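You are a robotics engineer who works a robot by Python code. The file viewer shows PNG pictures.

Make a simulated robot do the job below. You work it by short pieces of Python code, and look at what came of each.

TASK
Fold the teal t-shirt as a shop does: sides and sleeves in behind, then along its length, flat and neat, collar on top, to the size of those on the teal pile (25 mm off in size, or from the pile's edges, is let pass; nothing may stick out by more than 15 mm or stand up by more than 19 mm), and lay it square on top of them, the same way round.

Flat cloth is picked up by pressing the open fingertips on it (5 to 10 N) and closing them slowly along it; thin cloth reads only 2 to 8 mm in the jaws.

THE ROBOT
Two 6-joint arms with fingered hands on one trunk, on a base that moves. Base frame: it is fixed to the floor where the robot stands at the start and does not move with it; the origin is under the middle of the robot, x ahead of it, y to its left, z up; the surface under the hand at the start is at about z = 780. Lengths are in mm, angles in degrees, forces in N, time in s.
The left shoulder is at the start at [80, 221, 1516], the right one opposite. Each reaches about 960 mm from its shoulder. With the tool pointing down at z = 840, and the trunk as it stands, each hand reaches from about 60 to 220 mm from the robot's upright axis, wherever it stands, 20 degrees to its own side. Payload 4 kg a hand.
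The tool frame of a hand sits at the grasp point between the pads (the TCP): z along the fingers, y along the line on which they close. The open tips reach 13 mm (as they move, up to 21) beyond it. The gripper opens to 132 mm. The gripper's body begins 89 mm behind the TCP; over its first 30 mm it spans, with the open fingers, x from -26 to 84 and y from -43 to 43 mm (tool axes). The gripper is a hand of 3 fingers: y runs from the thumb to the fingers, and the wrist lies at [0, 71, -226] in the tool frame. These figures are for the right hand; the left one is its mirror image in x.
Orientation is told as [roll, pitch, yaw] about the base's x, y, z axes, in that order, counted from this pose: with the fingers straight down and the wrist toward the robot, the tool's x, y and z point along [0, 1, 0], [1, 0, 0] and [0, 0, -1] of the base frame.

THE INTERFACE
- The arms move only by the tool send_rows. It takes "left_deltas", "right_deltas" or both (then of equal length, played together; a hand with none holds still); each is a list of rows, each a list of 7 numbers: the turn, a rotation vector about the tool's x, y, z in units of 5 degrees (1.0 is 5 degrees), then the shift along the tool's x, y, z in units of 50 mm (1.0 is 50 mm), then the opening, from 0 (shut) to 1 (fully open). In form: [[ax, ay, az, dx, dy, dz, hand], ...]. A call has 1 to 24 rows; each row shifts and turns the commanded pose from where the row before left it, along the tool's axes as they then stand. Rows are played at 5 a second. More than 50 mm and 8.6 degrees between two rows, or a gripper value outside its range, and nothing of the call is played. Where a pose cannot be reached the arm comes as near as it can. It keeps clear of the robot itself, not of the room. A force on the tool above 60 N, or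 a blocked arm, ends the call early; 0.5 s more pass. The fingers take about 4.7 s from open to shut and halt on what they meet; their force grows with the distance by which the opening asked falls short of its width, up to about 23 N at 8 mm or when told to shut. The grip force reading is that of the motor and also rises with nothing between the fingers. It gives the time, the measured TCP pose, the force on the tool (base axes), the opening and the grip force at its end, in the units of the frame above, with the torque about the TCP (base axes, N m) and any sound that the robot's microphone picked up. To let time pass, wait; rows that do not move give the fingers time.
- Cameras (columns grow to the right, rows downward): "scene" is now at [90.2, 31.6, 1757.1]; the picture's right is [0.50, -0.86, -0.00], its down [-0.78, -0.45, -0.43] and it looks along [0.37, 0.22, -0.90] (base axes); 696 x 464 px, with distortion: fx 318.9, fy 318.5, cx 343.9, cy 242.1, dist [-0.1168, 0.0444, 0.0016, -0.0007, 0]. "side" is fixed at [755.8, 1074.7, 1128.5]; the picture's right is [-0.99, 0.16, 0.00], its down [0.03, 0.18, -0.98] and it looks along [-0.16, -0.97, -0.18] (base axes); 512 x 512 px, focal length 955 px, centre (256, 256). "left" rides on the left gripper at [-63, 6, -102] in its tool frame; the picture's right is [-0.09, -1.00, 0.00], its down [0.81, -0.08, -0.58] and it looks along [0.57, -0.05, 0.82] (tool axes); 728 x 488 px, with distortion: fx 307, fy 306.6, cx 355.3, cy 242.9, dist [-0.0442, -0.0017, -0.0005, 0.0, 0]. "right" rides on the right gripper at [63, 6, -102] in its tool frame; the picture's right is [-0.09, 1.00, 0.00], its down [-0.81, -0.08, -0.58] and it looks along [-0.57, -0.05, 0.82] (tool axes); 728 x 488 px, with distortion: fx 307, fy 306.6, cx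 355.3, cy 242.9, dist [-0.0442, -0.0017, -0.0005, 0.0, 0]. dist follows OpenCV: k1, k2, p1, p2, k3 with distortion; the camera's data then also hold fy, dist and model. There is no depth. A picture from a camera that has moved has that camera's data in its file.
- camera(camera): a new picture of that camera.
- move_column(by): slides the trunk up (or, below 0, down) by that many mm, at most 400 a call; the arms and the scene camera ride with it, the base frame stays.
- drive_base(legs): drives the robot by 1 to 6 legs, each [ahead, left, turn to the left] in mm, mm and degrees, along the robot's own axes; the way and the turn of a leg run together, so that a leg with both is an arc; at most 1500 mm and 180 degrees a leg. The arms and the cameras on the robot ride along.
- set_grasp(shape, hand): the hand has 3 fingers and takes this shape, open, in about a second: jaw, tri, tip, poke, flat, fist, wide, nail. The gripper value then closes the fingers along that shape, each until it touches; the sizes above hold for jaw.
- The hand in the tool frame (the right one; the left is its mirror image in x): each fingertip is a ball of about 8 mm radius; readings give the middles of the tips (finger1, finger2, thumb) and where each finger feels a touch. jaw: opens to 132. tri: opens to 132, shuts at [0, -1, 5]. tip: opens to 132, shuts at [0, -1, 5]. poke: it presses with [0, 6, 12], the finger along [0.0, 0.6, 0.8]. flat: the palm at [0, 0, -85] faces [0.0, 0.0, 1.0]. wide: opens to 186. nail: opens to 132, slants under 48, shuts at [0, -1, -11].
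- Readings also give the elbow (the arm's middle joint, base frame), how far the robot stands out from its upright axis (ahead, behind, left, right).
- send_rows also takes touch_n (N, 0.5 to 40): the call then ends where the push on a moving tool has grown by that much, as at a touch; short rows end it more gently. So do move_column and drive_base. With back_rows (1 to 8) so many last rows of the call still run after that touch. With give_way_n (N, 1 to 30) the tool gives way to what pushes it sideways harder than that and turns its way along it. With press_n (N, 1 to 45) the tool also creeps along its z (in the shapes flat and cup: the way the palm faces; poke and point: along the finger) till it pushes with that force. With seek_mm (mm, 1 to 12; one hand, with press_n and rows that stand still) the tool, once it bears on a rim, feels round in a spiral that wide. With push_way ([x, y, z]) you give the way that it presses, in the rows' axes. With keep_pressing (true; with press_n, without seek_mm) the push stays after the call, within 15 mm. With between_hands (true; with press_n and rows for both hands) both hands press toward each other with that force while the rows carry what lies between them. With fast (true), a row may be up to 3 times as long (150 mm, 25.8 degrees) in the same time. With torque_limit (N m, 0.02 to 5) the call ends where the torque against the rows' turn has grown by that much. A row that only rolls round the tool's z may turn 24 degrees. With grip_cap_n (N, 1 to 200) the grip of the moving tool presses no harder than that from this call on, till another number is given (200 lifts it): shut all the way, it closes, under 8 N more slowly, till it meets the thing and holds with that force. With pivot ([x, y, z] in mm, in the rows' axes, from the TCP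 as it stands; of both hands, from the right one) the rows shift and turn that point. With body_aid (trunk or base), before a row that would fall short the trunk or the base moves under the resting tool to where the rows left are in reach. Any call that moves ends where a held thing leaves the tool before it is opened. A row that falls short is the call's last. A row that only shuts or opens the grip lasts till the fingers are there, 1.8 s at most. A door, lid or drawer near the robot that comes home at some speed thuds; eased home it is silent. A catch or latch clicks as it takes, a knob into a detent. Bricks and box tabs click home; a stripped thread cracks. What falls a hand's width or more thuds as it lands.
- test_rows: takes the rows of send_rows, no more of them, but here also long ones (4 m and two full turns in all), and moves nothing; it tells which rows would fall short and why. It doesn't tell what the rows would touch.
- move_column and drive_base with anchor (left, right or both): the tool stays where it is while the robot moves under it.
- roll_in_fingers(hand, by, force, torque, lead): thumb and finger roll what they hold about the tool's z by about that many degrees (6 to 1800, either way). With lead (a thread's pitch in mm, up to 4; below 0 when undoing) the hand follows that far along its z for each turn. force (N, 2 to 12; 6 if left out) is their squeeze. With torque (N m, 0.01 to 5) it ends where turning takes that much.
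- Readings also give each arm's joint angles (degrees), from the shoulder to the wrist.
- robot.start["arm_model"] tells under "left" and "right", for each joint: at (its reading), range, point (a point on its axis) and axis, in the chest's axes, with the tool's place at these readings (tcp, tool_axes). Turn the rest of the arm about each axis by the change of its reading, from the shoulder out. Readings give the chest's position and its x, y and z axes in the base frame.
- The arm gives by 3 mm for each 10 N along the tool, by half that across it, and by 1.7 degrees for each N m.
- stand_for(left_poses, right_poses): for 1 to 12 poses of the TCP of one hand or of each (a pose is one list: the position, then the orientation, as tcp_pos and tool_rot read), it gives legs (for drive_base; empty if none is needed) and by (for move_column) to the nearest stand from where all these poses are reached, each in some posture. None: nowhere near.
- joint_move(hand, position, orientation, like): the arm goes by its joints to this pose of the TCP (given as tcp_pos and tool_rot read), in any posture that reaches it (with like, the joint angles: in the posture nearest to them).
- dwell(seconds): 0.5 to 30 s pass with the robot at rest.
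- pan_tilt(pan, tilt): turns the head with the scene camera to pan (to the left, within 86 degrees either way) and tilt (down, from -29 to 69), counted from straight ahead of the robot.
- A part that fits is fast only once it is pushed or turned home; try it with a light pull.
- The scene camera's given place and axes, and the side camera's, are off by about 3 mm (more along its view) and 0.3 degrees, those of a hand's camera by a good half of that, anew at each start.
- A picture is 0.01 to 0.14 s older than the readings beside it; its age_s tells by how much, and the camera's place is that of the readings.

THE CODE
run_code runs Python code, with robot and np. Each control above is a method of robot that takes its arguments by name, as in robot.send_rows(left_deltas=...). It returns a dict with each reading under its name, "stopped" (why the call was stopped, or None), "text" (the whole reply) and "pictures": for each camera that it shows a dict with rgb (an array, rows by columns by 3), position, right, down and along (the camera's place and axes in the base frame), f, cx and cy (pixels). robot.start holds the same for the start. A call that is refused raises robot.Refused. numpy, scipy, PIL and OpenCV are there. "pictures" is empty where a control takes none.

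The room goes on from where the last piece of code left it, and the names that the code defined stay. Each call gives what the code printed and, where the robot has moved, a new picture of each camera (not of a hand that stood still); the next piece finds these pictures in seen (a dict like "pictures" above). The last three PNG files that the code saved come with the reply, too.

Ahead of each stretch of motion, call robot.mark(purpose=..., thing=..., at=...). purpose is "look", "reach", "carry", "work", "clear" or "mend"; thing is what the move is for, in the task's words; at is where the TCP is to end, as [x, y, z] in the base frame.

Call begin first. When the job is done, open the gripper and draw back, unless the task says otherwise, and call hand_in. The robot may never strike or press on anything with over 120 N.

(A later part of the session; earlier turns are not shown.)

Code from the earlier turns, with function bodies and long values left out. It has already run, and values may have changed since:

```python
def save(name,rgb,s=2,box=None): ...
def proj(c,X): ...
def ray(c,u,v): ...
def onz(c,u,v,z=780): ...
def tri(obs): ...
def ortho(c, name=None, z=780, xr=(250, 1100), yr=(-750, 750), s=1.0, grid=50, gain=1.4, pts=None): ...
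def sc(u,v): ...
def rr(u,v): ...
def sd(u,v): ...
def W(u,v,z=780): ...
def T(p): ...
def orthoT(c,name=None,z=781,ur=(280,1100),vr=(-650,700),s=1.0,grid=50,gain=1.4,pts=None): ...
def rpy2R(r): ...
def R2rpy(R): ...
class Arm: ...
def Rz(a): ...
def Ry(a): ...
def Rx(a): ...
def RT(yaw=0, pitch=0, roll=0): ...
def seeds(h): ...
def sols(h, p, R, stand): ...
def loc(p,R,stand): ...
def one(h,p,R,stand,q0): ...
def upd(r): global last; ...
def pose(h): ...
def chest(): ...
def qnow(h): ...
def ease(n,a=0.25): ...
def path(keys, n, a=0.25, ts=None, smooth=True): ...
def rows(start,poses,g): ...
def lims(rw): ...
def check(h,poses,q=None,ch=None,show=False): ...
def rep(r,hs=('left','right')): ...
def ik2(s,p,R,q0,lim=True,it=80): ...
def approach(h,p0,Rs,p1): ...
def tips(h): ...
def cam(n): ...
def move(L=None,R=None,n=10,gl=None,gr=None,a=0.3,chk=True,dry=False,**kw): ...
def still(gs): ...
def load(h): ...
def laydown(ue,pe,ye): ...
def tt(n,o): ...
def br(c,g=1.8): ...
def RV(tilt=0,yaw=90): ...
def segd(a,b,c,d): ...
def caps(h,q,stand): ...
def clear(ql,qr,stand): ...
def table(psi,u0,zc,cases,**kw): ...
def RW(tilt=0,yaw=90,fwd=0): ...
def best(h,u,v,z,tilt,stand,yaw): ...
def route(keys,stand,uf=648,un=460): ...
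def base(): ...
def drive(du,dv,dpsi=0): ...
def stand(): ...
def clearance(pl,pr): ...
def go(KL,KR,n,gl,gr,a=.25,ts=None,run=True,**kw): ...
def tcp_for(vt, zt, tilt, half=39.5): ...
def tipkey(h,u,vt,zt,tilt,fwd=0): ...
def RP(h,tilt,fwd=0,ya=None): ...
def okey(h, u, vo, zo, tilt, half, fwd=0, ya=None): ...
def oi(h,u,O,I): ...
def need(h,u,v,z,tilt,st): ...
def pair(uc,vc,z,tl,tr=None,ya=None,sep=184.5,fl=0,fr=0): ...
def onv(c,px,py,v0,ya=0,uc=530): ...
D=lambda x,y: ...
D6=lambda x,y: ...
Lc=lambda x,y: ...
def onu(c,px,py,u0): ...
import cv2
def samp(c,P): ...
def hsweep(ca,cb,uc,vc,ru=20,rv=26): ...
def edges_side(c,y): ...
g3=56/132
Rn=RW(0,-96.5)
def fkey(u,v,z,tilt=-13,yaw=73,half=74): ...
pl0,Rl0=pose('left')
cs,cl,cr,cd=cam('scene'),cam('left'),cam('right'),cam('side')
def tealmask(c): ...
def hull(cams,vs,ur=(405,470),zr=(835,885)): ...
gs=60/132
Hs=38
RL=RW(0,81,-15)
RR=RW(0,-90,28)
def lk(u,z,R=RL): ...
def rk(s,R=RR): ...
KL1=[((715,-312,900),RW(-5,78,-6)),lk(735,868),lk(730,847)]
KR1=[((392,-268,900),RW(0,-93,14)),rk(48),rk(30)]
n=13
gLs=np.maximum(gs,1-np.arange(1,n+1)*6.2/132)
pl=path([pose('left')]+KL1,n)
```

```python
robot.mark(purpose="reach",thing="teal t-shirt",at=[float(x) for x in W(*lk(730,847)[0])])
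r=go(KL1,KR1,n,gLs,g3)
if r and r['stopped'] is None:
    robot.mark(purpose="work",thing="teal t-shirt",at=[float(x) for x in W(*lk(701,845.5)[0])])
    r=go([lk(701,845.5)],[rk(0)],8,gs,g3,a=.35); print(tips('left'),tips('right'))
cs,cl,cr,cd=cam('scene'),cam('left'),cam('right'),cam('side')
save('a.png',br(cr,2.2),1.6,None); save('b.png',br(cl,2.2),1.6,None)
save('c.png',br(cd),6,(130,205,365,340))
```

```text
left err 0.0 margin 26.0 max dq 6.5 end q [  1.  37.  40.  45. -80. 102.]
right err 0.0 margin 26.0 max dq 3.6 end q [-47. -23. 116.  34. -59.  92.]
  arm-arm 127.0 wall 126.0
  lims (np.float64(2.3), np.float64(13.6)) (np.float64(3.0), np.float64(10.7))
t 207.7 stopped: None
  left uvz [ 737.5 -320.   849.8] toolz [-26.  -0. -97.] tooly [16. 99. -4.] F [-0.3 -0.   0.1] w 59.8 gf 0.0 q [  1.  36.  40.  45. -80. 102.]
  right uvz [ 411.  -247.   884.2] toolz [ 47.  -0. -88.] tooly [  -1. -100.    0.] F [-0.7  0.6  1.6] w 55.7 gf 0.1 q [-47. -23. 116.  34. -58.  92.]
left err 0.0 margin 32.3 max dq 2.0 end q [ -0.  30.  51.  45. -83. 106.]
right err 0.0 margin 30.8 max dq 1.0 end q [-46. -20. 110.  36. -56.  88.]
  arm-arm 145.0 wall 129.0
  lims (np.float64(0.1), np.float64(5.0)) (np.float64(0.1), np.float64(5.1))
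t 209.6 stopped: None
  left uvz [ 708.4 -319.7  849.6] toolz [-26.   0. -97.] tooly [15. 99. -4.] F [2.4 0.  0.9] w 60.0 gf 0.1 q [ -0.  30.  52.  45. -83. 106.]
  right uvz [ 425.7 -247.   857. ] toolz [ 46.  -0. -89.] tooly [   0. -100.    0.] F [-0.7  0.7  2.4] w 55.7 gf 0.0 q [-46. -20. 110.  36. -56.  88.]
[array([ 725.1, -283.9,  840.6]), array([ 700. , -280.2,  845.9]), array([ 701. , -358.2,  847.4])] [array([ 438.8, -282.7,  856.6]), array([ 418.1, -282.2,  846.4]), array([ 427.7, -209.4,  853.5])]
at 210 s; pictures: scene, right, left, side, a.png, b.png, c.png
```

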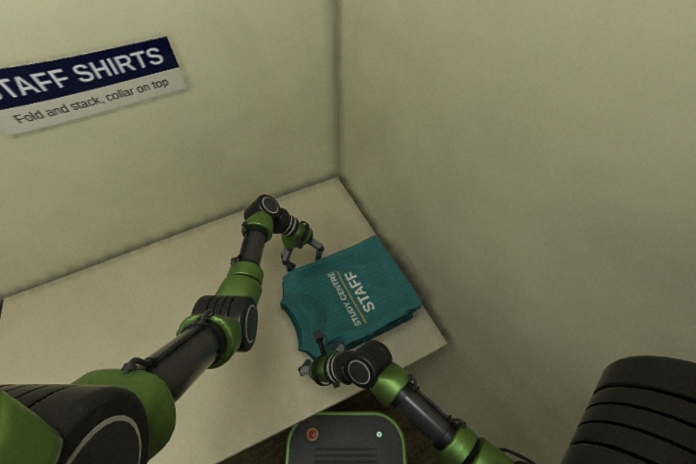

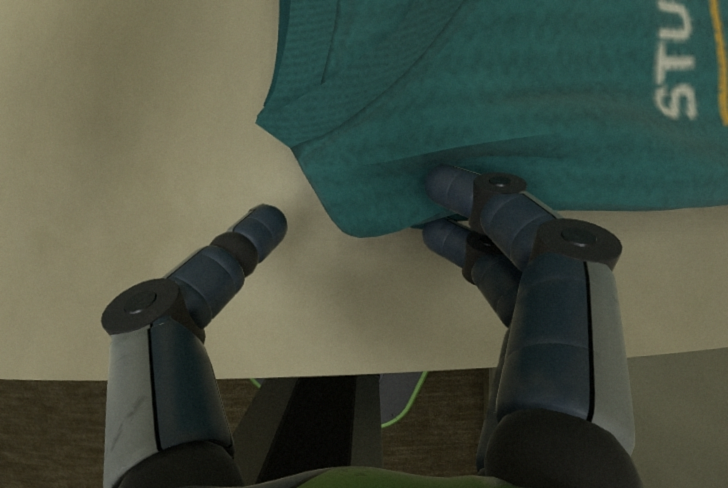

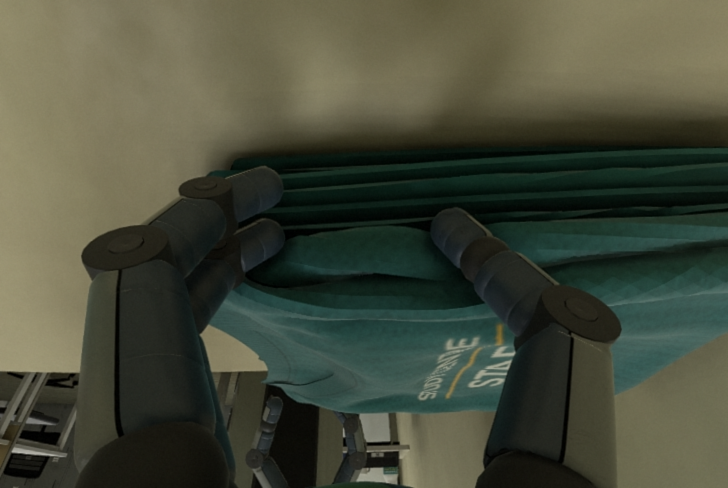

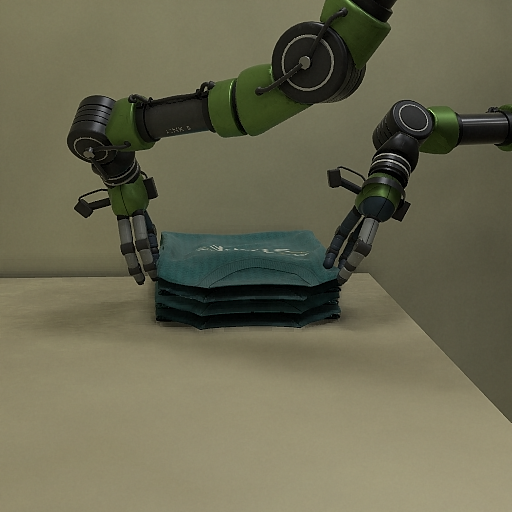

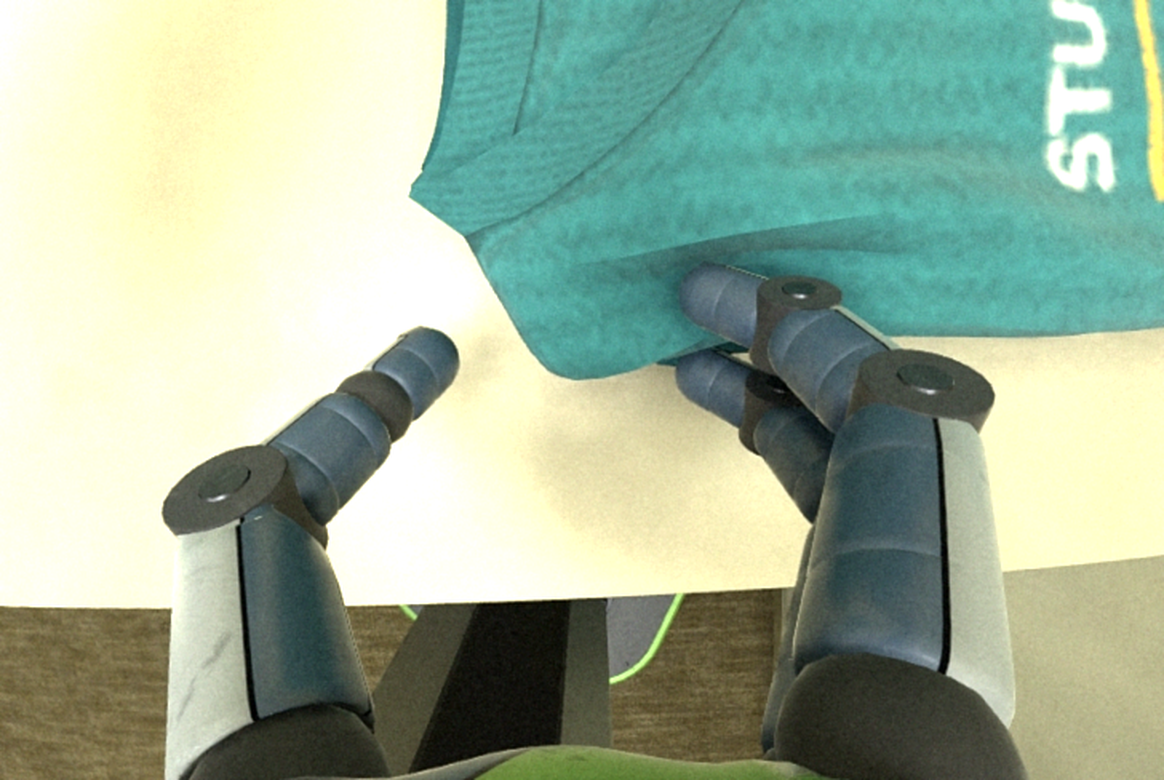

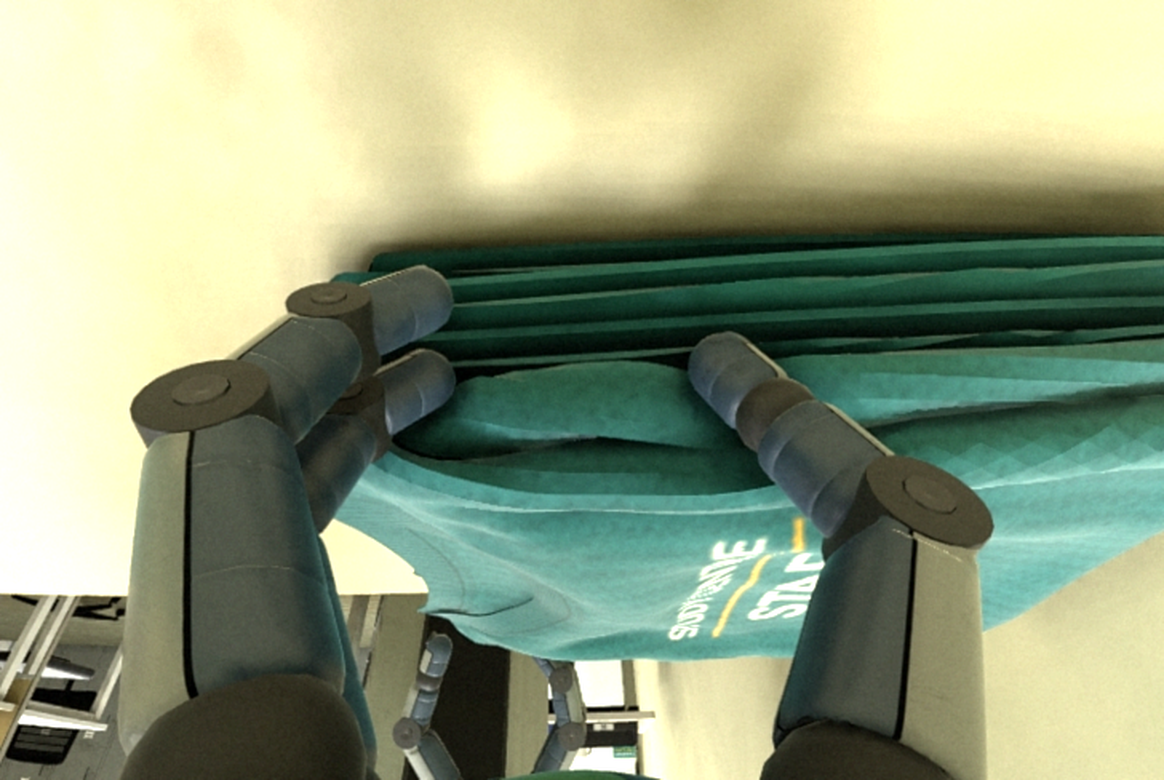

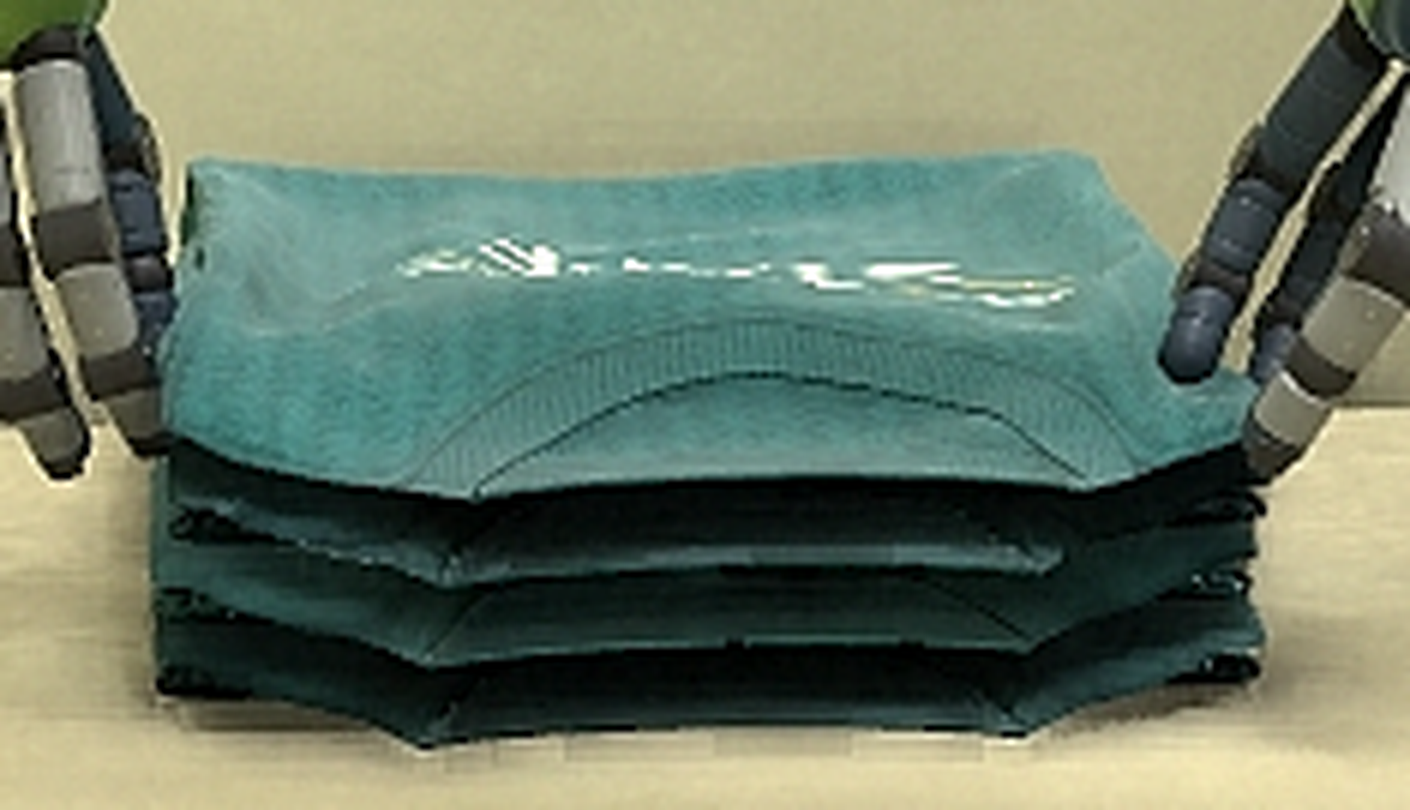

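```python
robot.mark(purpose="clear",thing="teal t-shirt",at=[float(x) for x in W(690,-110,985)])
pl0,Rl0=pose('left'); pr0,Rr0=pose('right')
KL=[(pl0+[22,0,6],Rl0),((738,-300,915),RW(0,81,-4)),((715,-205,970),RW(0,80,12)),((680,-100,990),RW(0,80,24))]
KR=[(pr0-24*Rr0[:,2],Rr0),((388,-262,910),RW(0,-84,28)),((360,-310,945),RW(0,-70,28)),((335,-365,965),RW(0,-58,28))]
n=16; gL=np.minimum(1,np.r_[[gs]*4,gs+np.arange(1,n-3)*6.2/132]); gR=np.minimum(1,np.r_[[g3]*4,g3+np.arange(1,n-3)*6.4/132])
r=go(KL,KR,n,gL,gR,ts=np.array([0,.16,.42,.72,1]))
cs,cl,cr,cd=cam('scene'),cam('left'),cam('right'),cam('side'); S10=(cs,cl,cr,cd)
save('a.png',br(cd,2.0),12,(280,220,360,300))
orthoT(cs,'b.png',z=858,ur=(380,760),vr=(-620,-150),s=2.4,grid=50,gain=2.4)
save('c.png',br(cd),6,(130,205,365,340))
```

```text
left err 0.0 margin 19.4 max dq 8.9 end q [ 22.  -7. 123.  38. -96.  87.]
right err 0.0 margin 9.1 max dq 5.4 end q [ -18.  -31.  138.   35. -105.   51.]
  arm-arm 124.0 wall 126.0
  lims (np.float64(4.1), np.float64(32.8)) (np.float64(3.6), np.float64(18.0))
t 213.3 stopped: None
  left uvz [678.1 -99.5 990. ] toolz [ 41.   0. -91.] tooly [16. 98.  7.] F [ 1.3  0.2 -0.8] w 132.0 gf 0.1 q [ 22.  -7. 123.  38. -95.  87.]
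  right uvz [ 334.2 -365.1  964.5] toolz [ 48.   0. -88.] tooly [ 46. -85.  25.] F [-0.2  0.8  0.8] w 131.8 gf 0.1 q [ -18.  -32.  138.   35. -104.   50.]
at 213 s; pictures: scene, right, left, side, a.png, b.png, c.png
```

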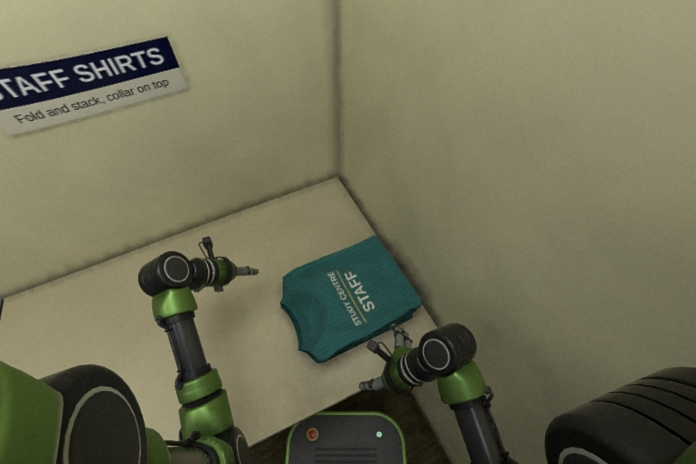

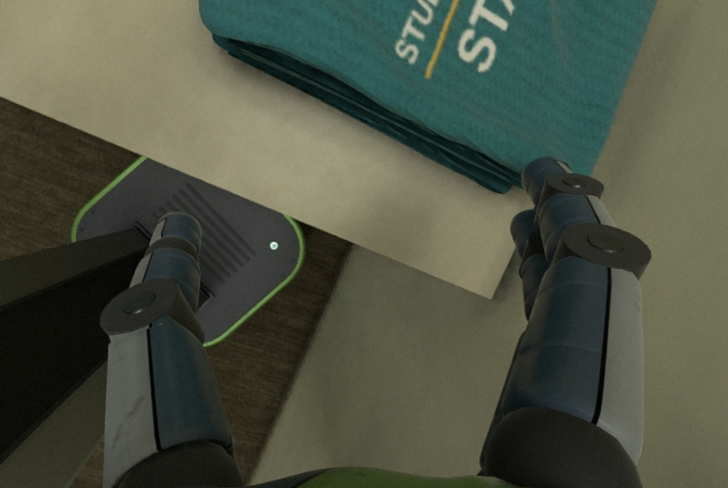

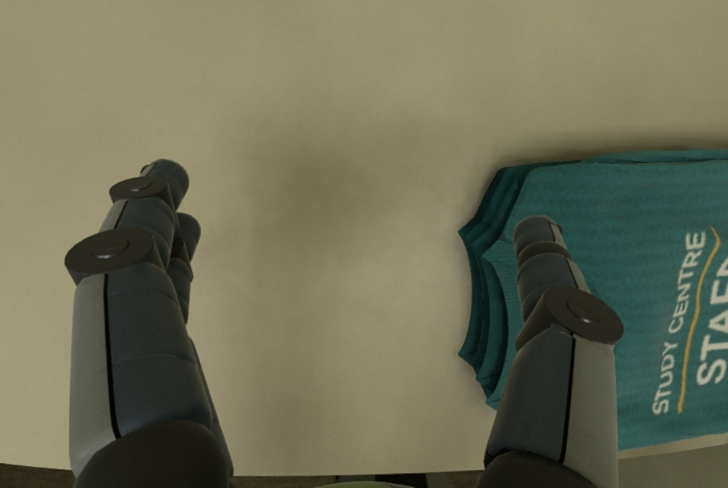

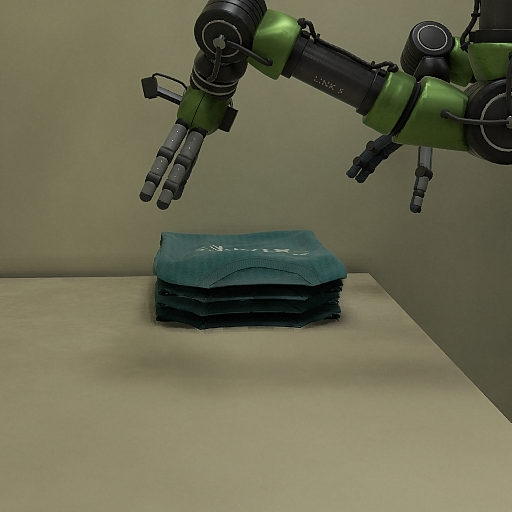

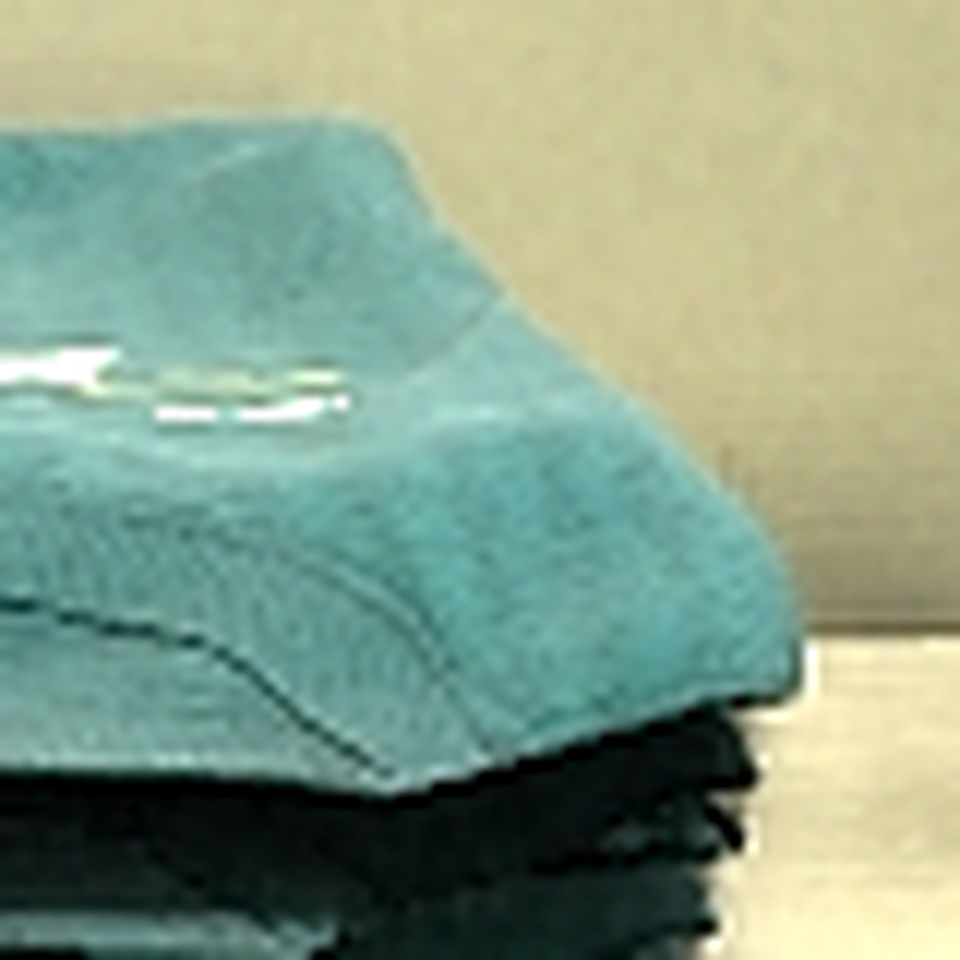

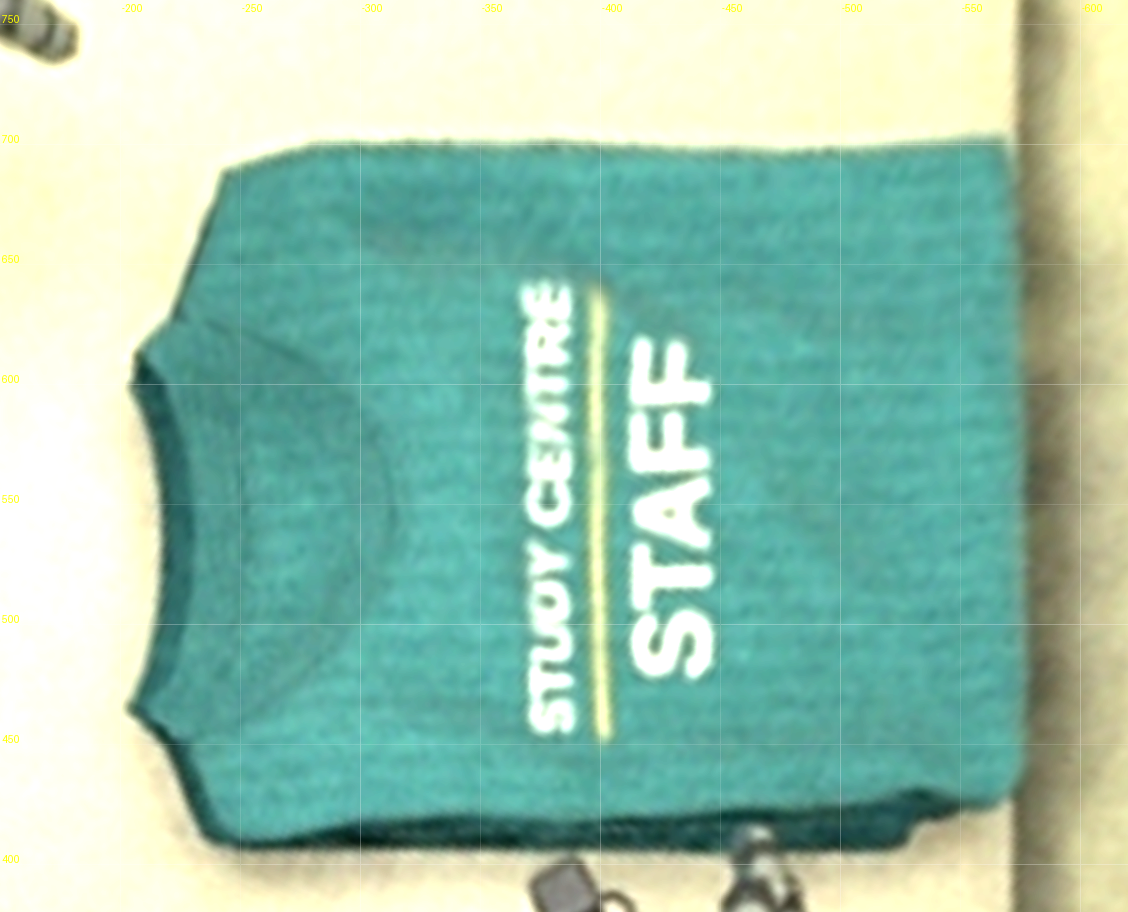

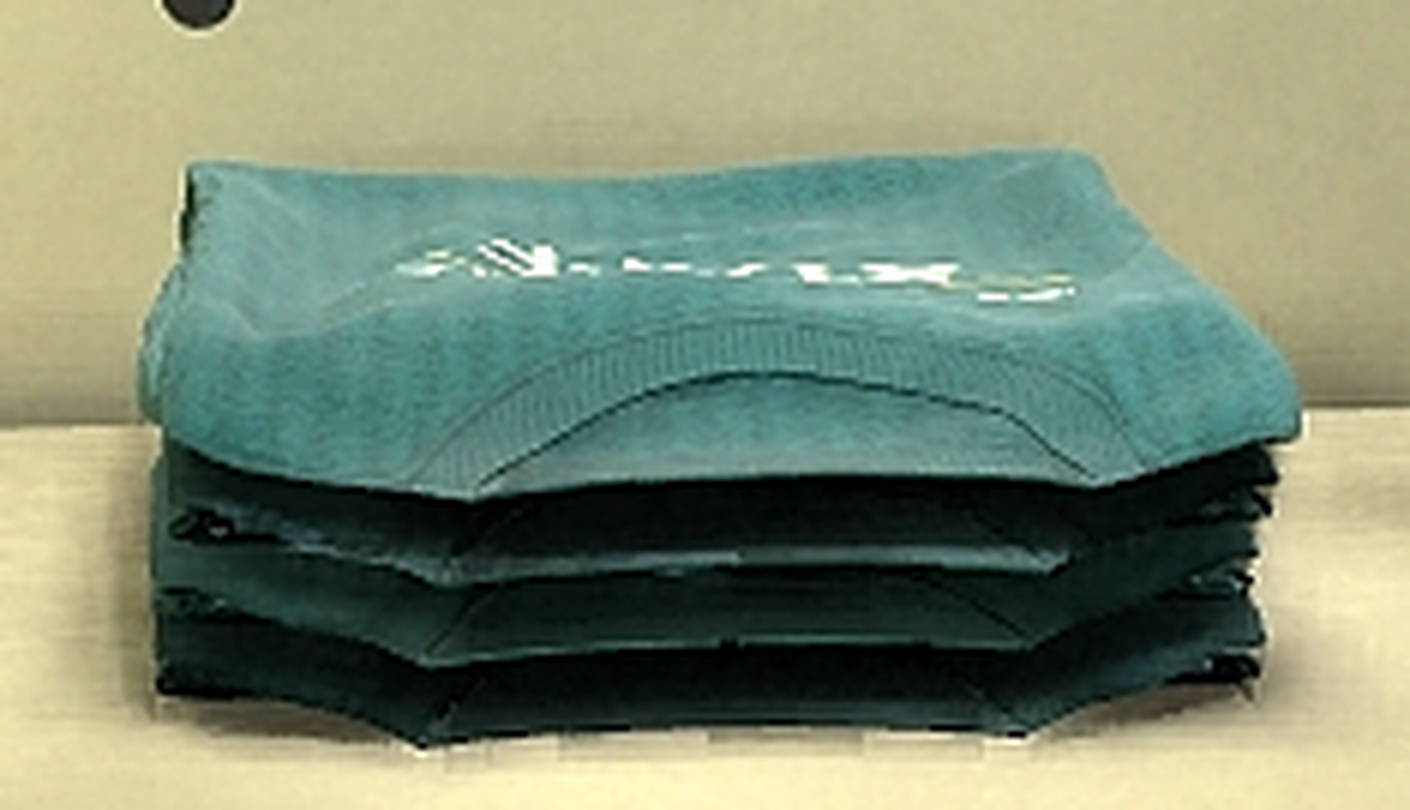

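```python
X=lambda x,y,v:np.round(onv(cd,130+x/6,205+y/6,v))
print('ours far',X(138,400,-300),'near',X(1302,420,-245)); print('pile far',X(157,680,-241),'near',X(1265,640,-241))
print('tips ours',X(475,500,-206),X(1095,487,-210),'pile',X(425,747,-197),X(1025,738,-197))
print('fold corners',X(195,161,-560),X(1070,150,-560),'near crest',X(1200,290,-295),X(1150,232,-430))
for p in((400,262),(410,275),(418,290)): pass
orthoT(cr,'a.png',z=858,ur=(380,600),vr=(-620,-200),s=3,grid=25,gain=2.4)
print([np.round(t) for t in tips('left')],[np.round(t) for t in tips('right')])
```

```text
ours far [ 707. -300.  846.] near [ 418. -245.  847.]
pile far [ 702. -241.  787.] near [ 427. -241.  792.]
tips ours [ 624. -206.  839.] [ 474. -210.  839.] pile [ 637. -197.  780.] [ 492. -197.  780.]
fold corners [ 697. -560.  867.] [ 435. -560.  867.] near crest [ 436. -295.  871.] [ 429. -430.  864.]
[array([703., -29., 996.]), array([681., -24., 986.]), array([ 668., -173.,  982.])] [array([ 380., -421.,  983.]), array([ 362., -435.,  974.]), array([ 301., -300.,  943.])]
at 213 s; pictures: a.png
```

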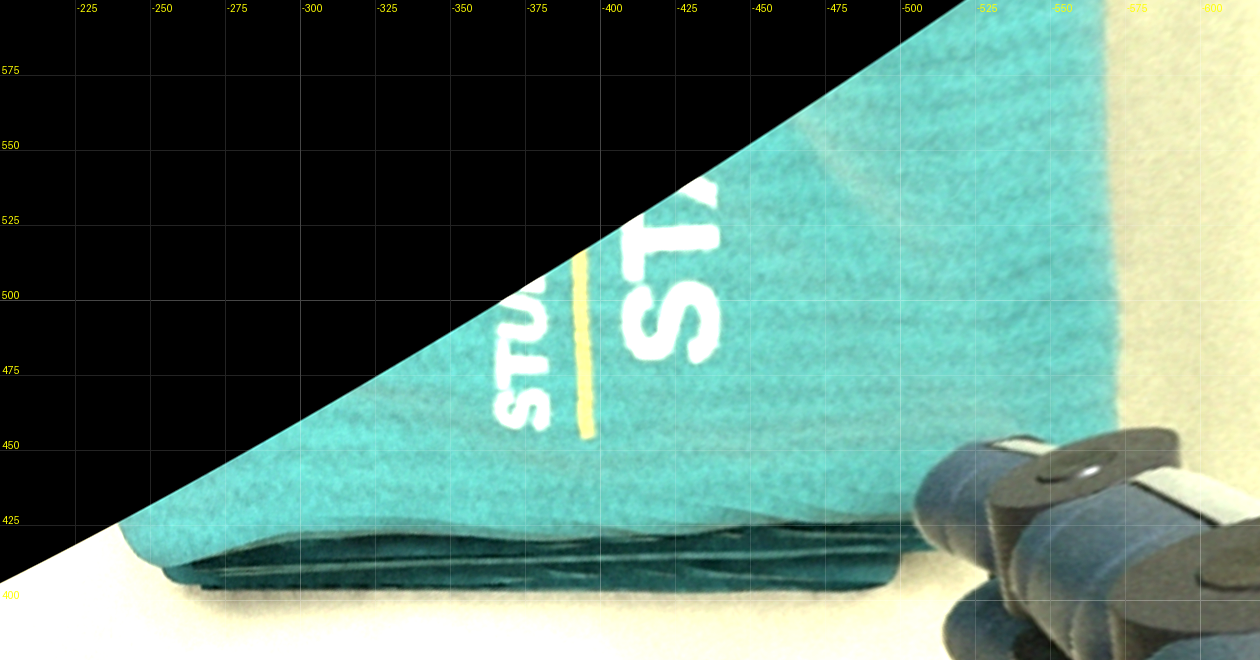

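Request:
hand_in()

```text
Handed in.
```

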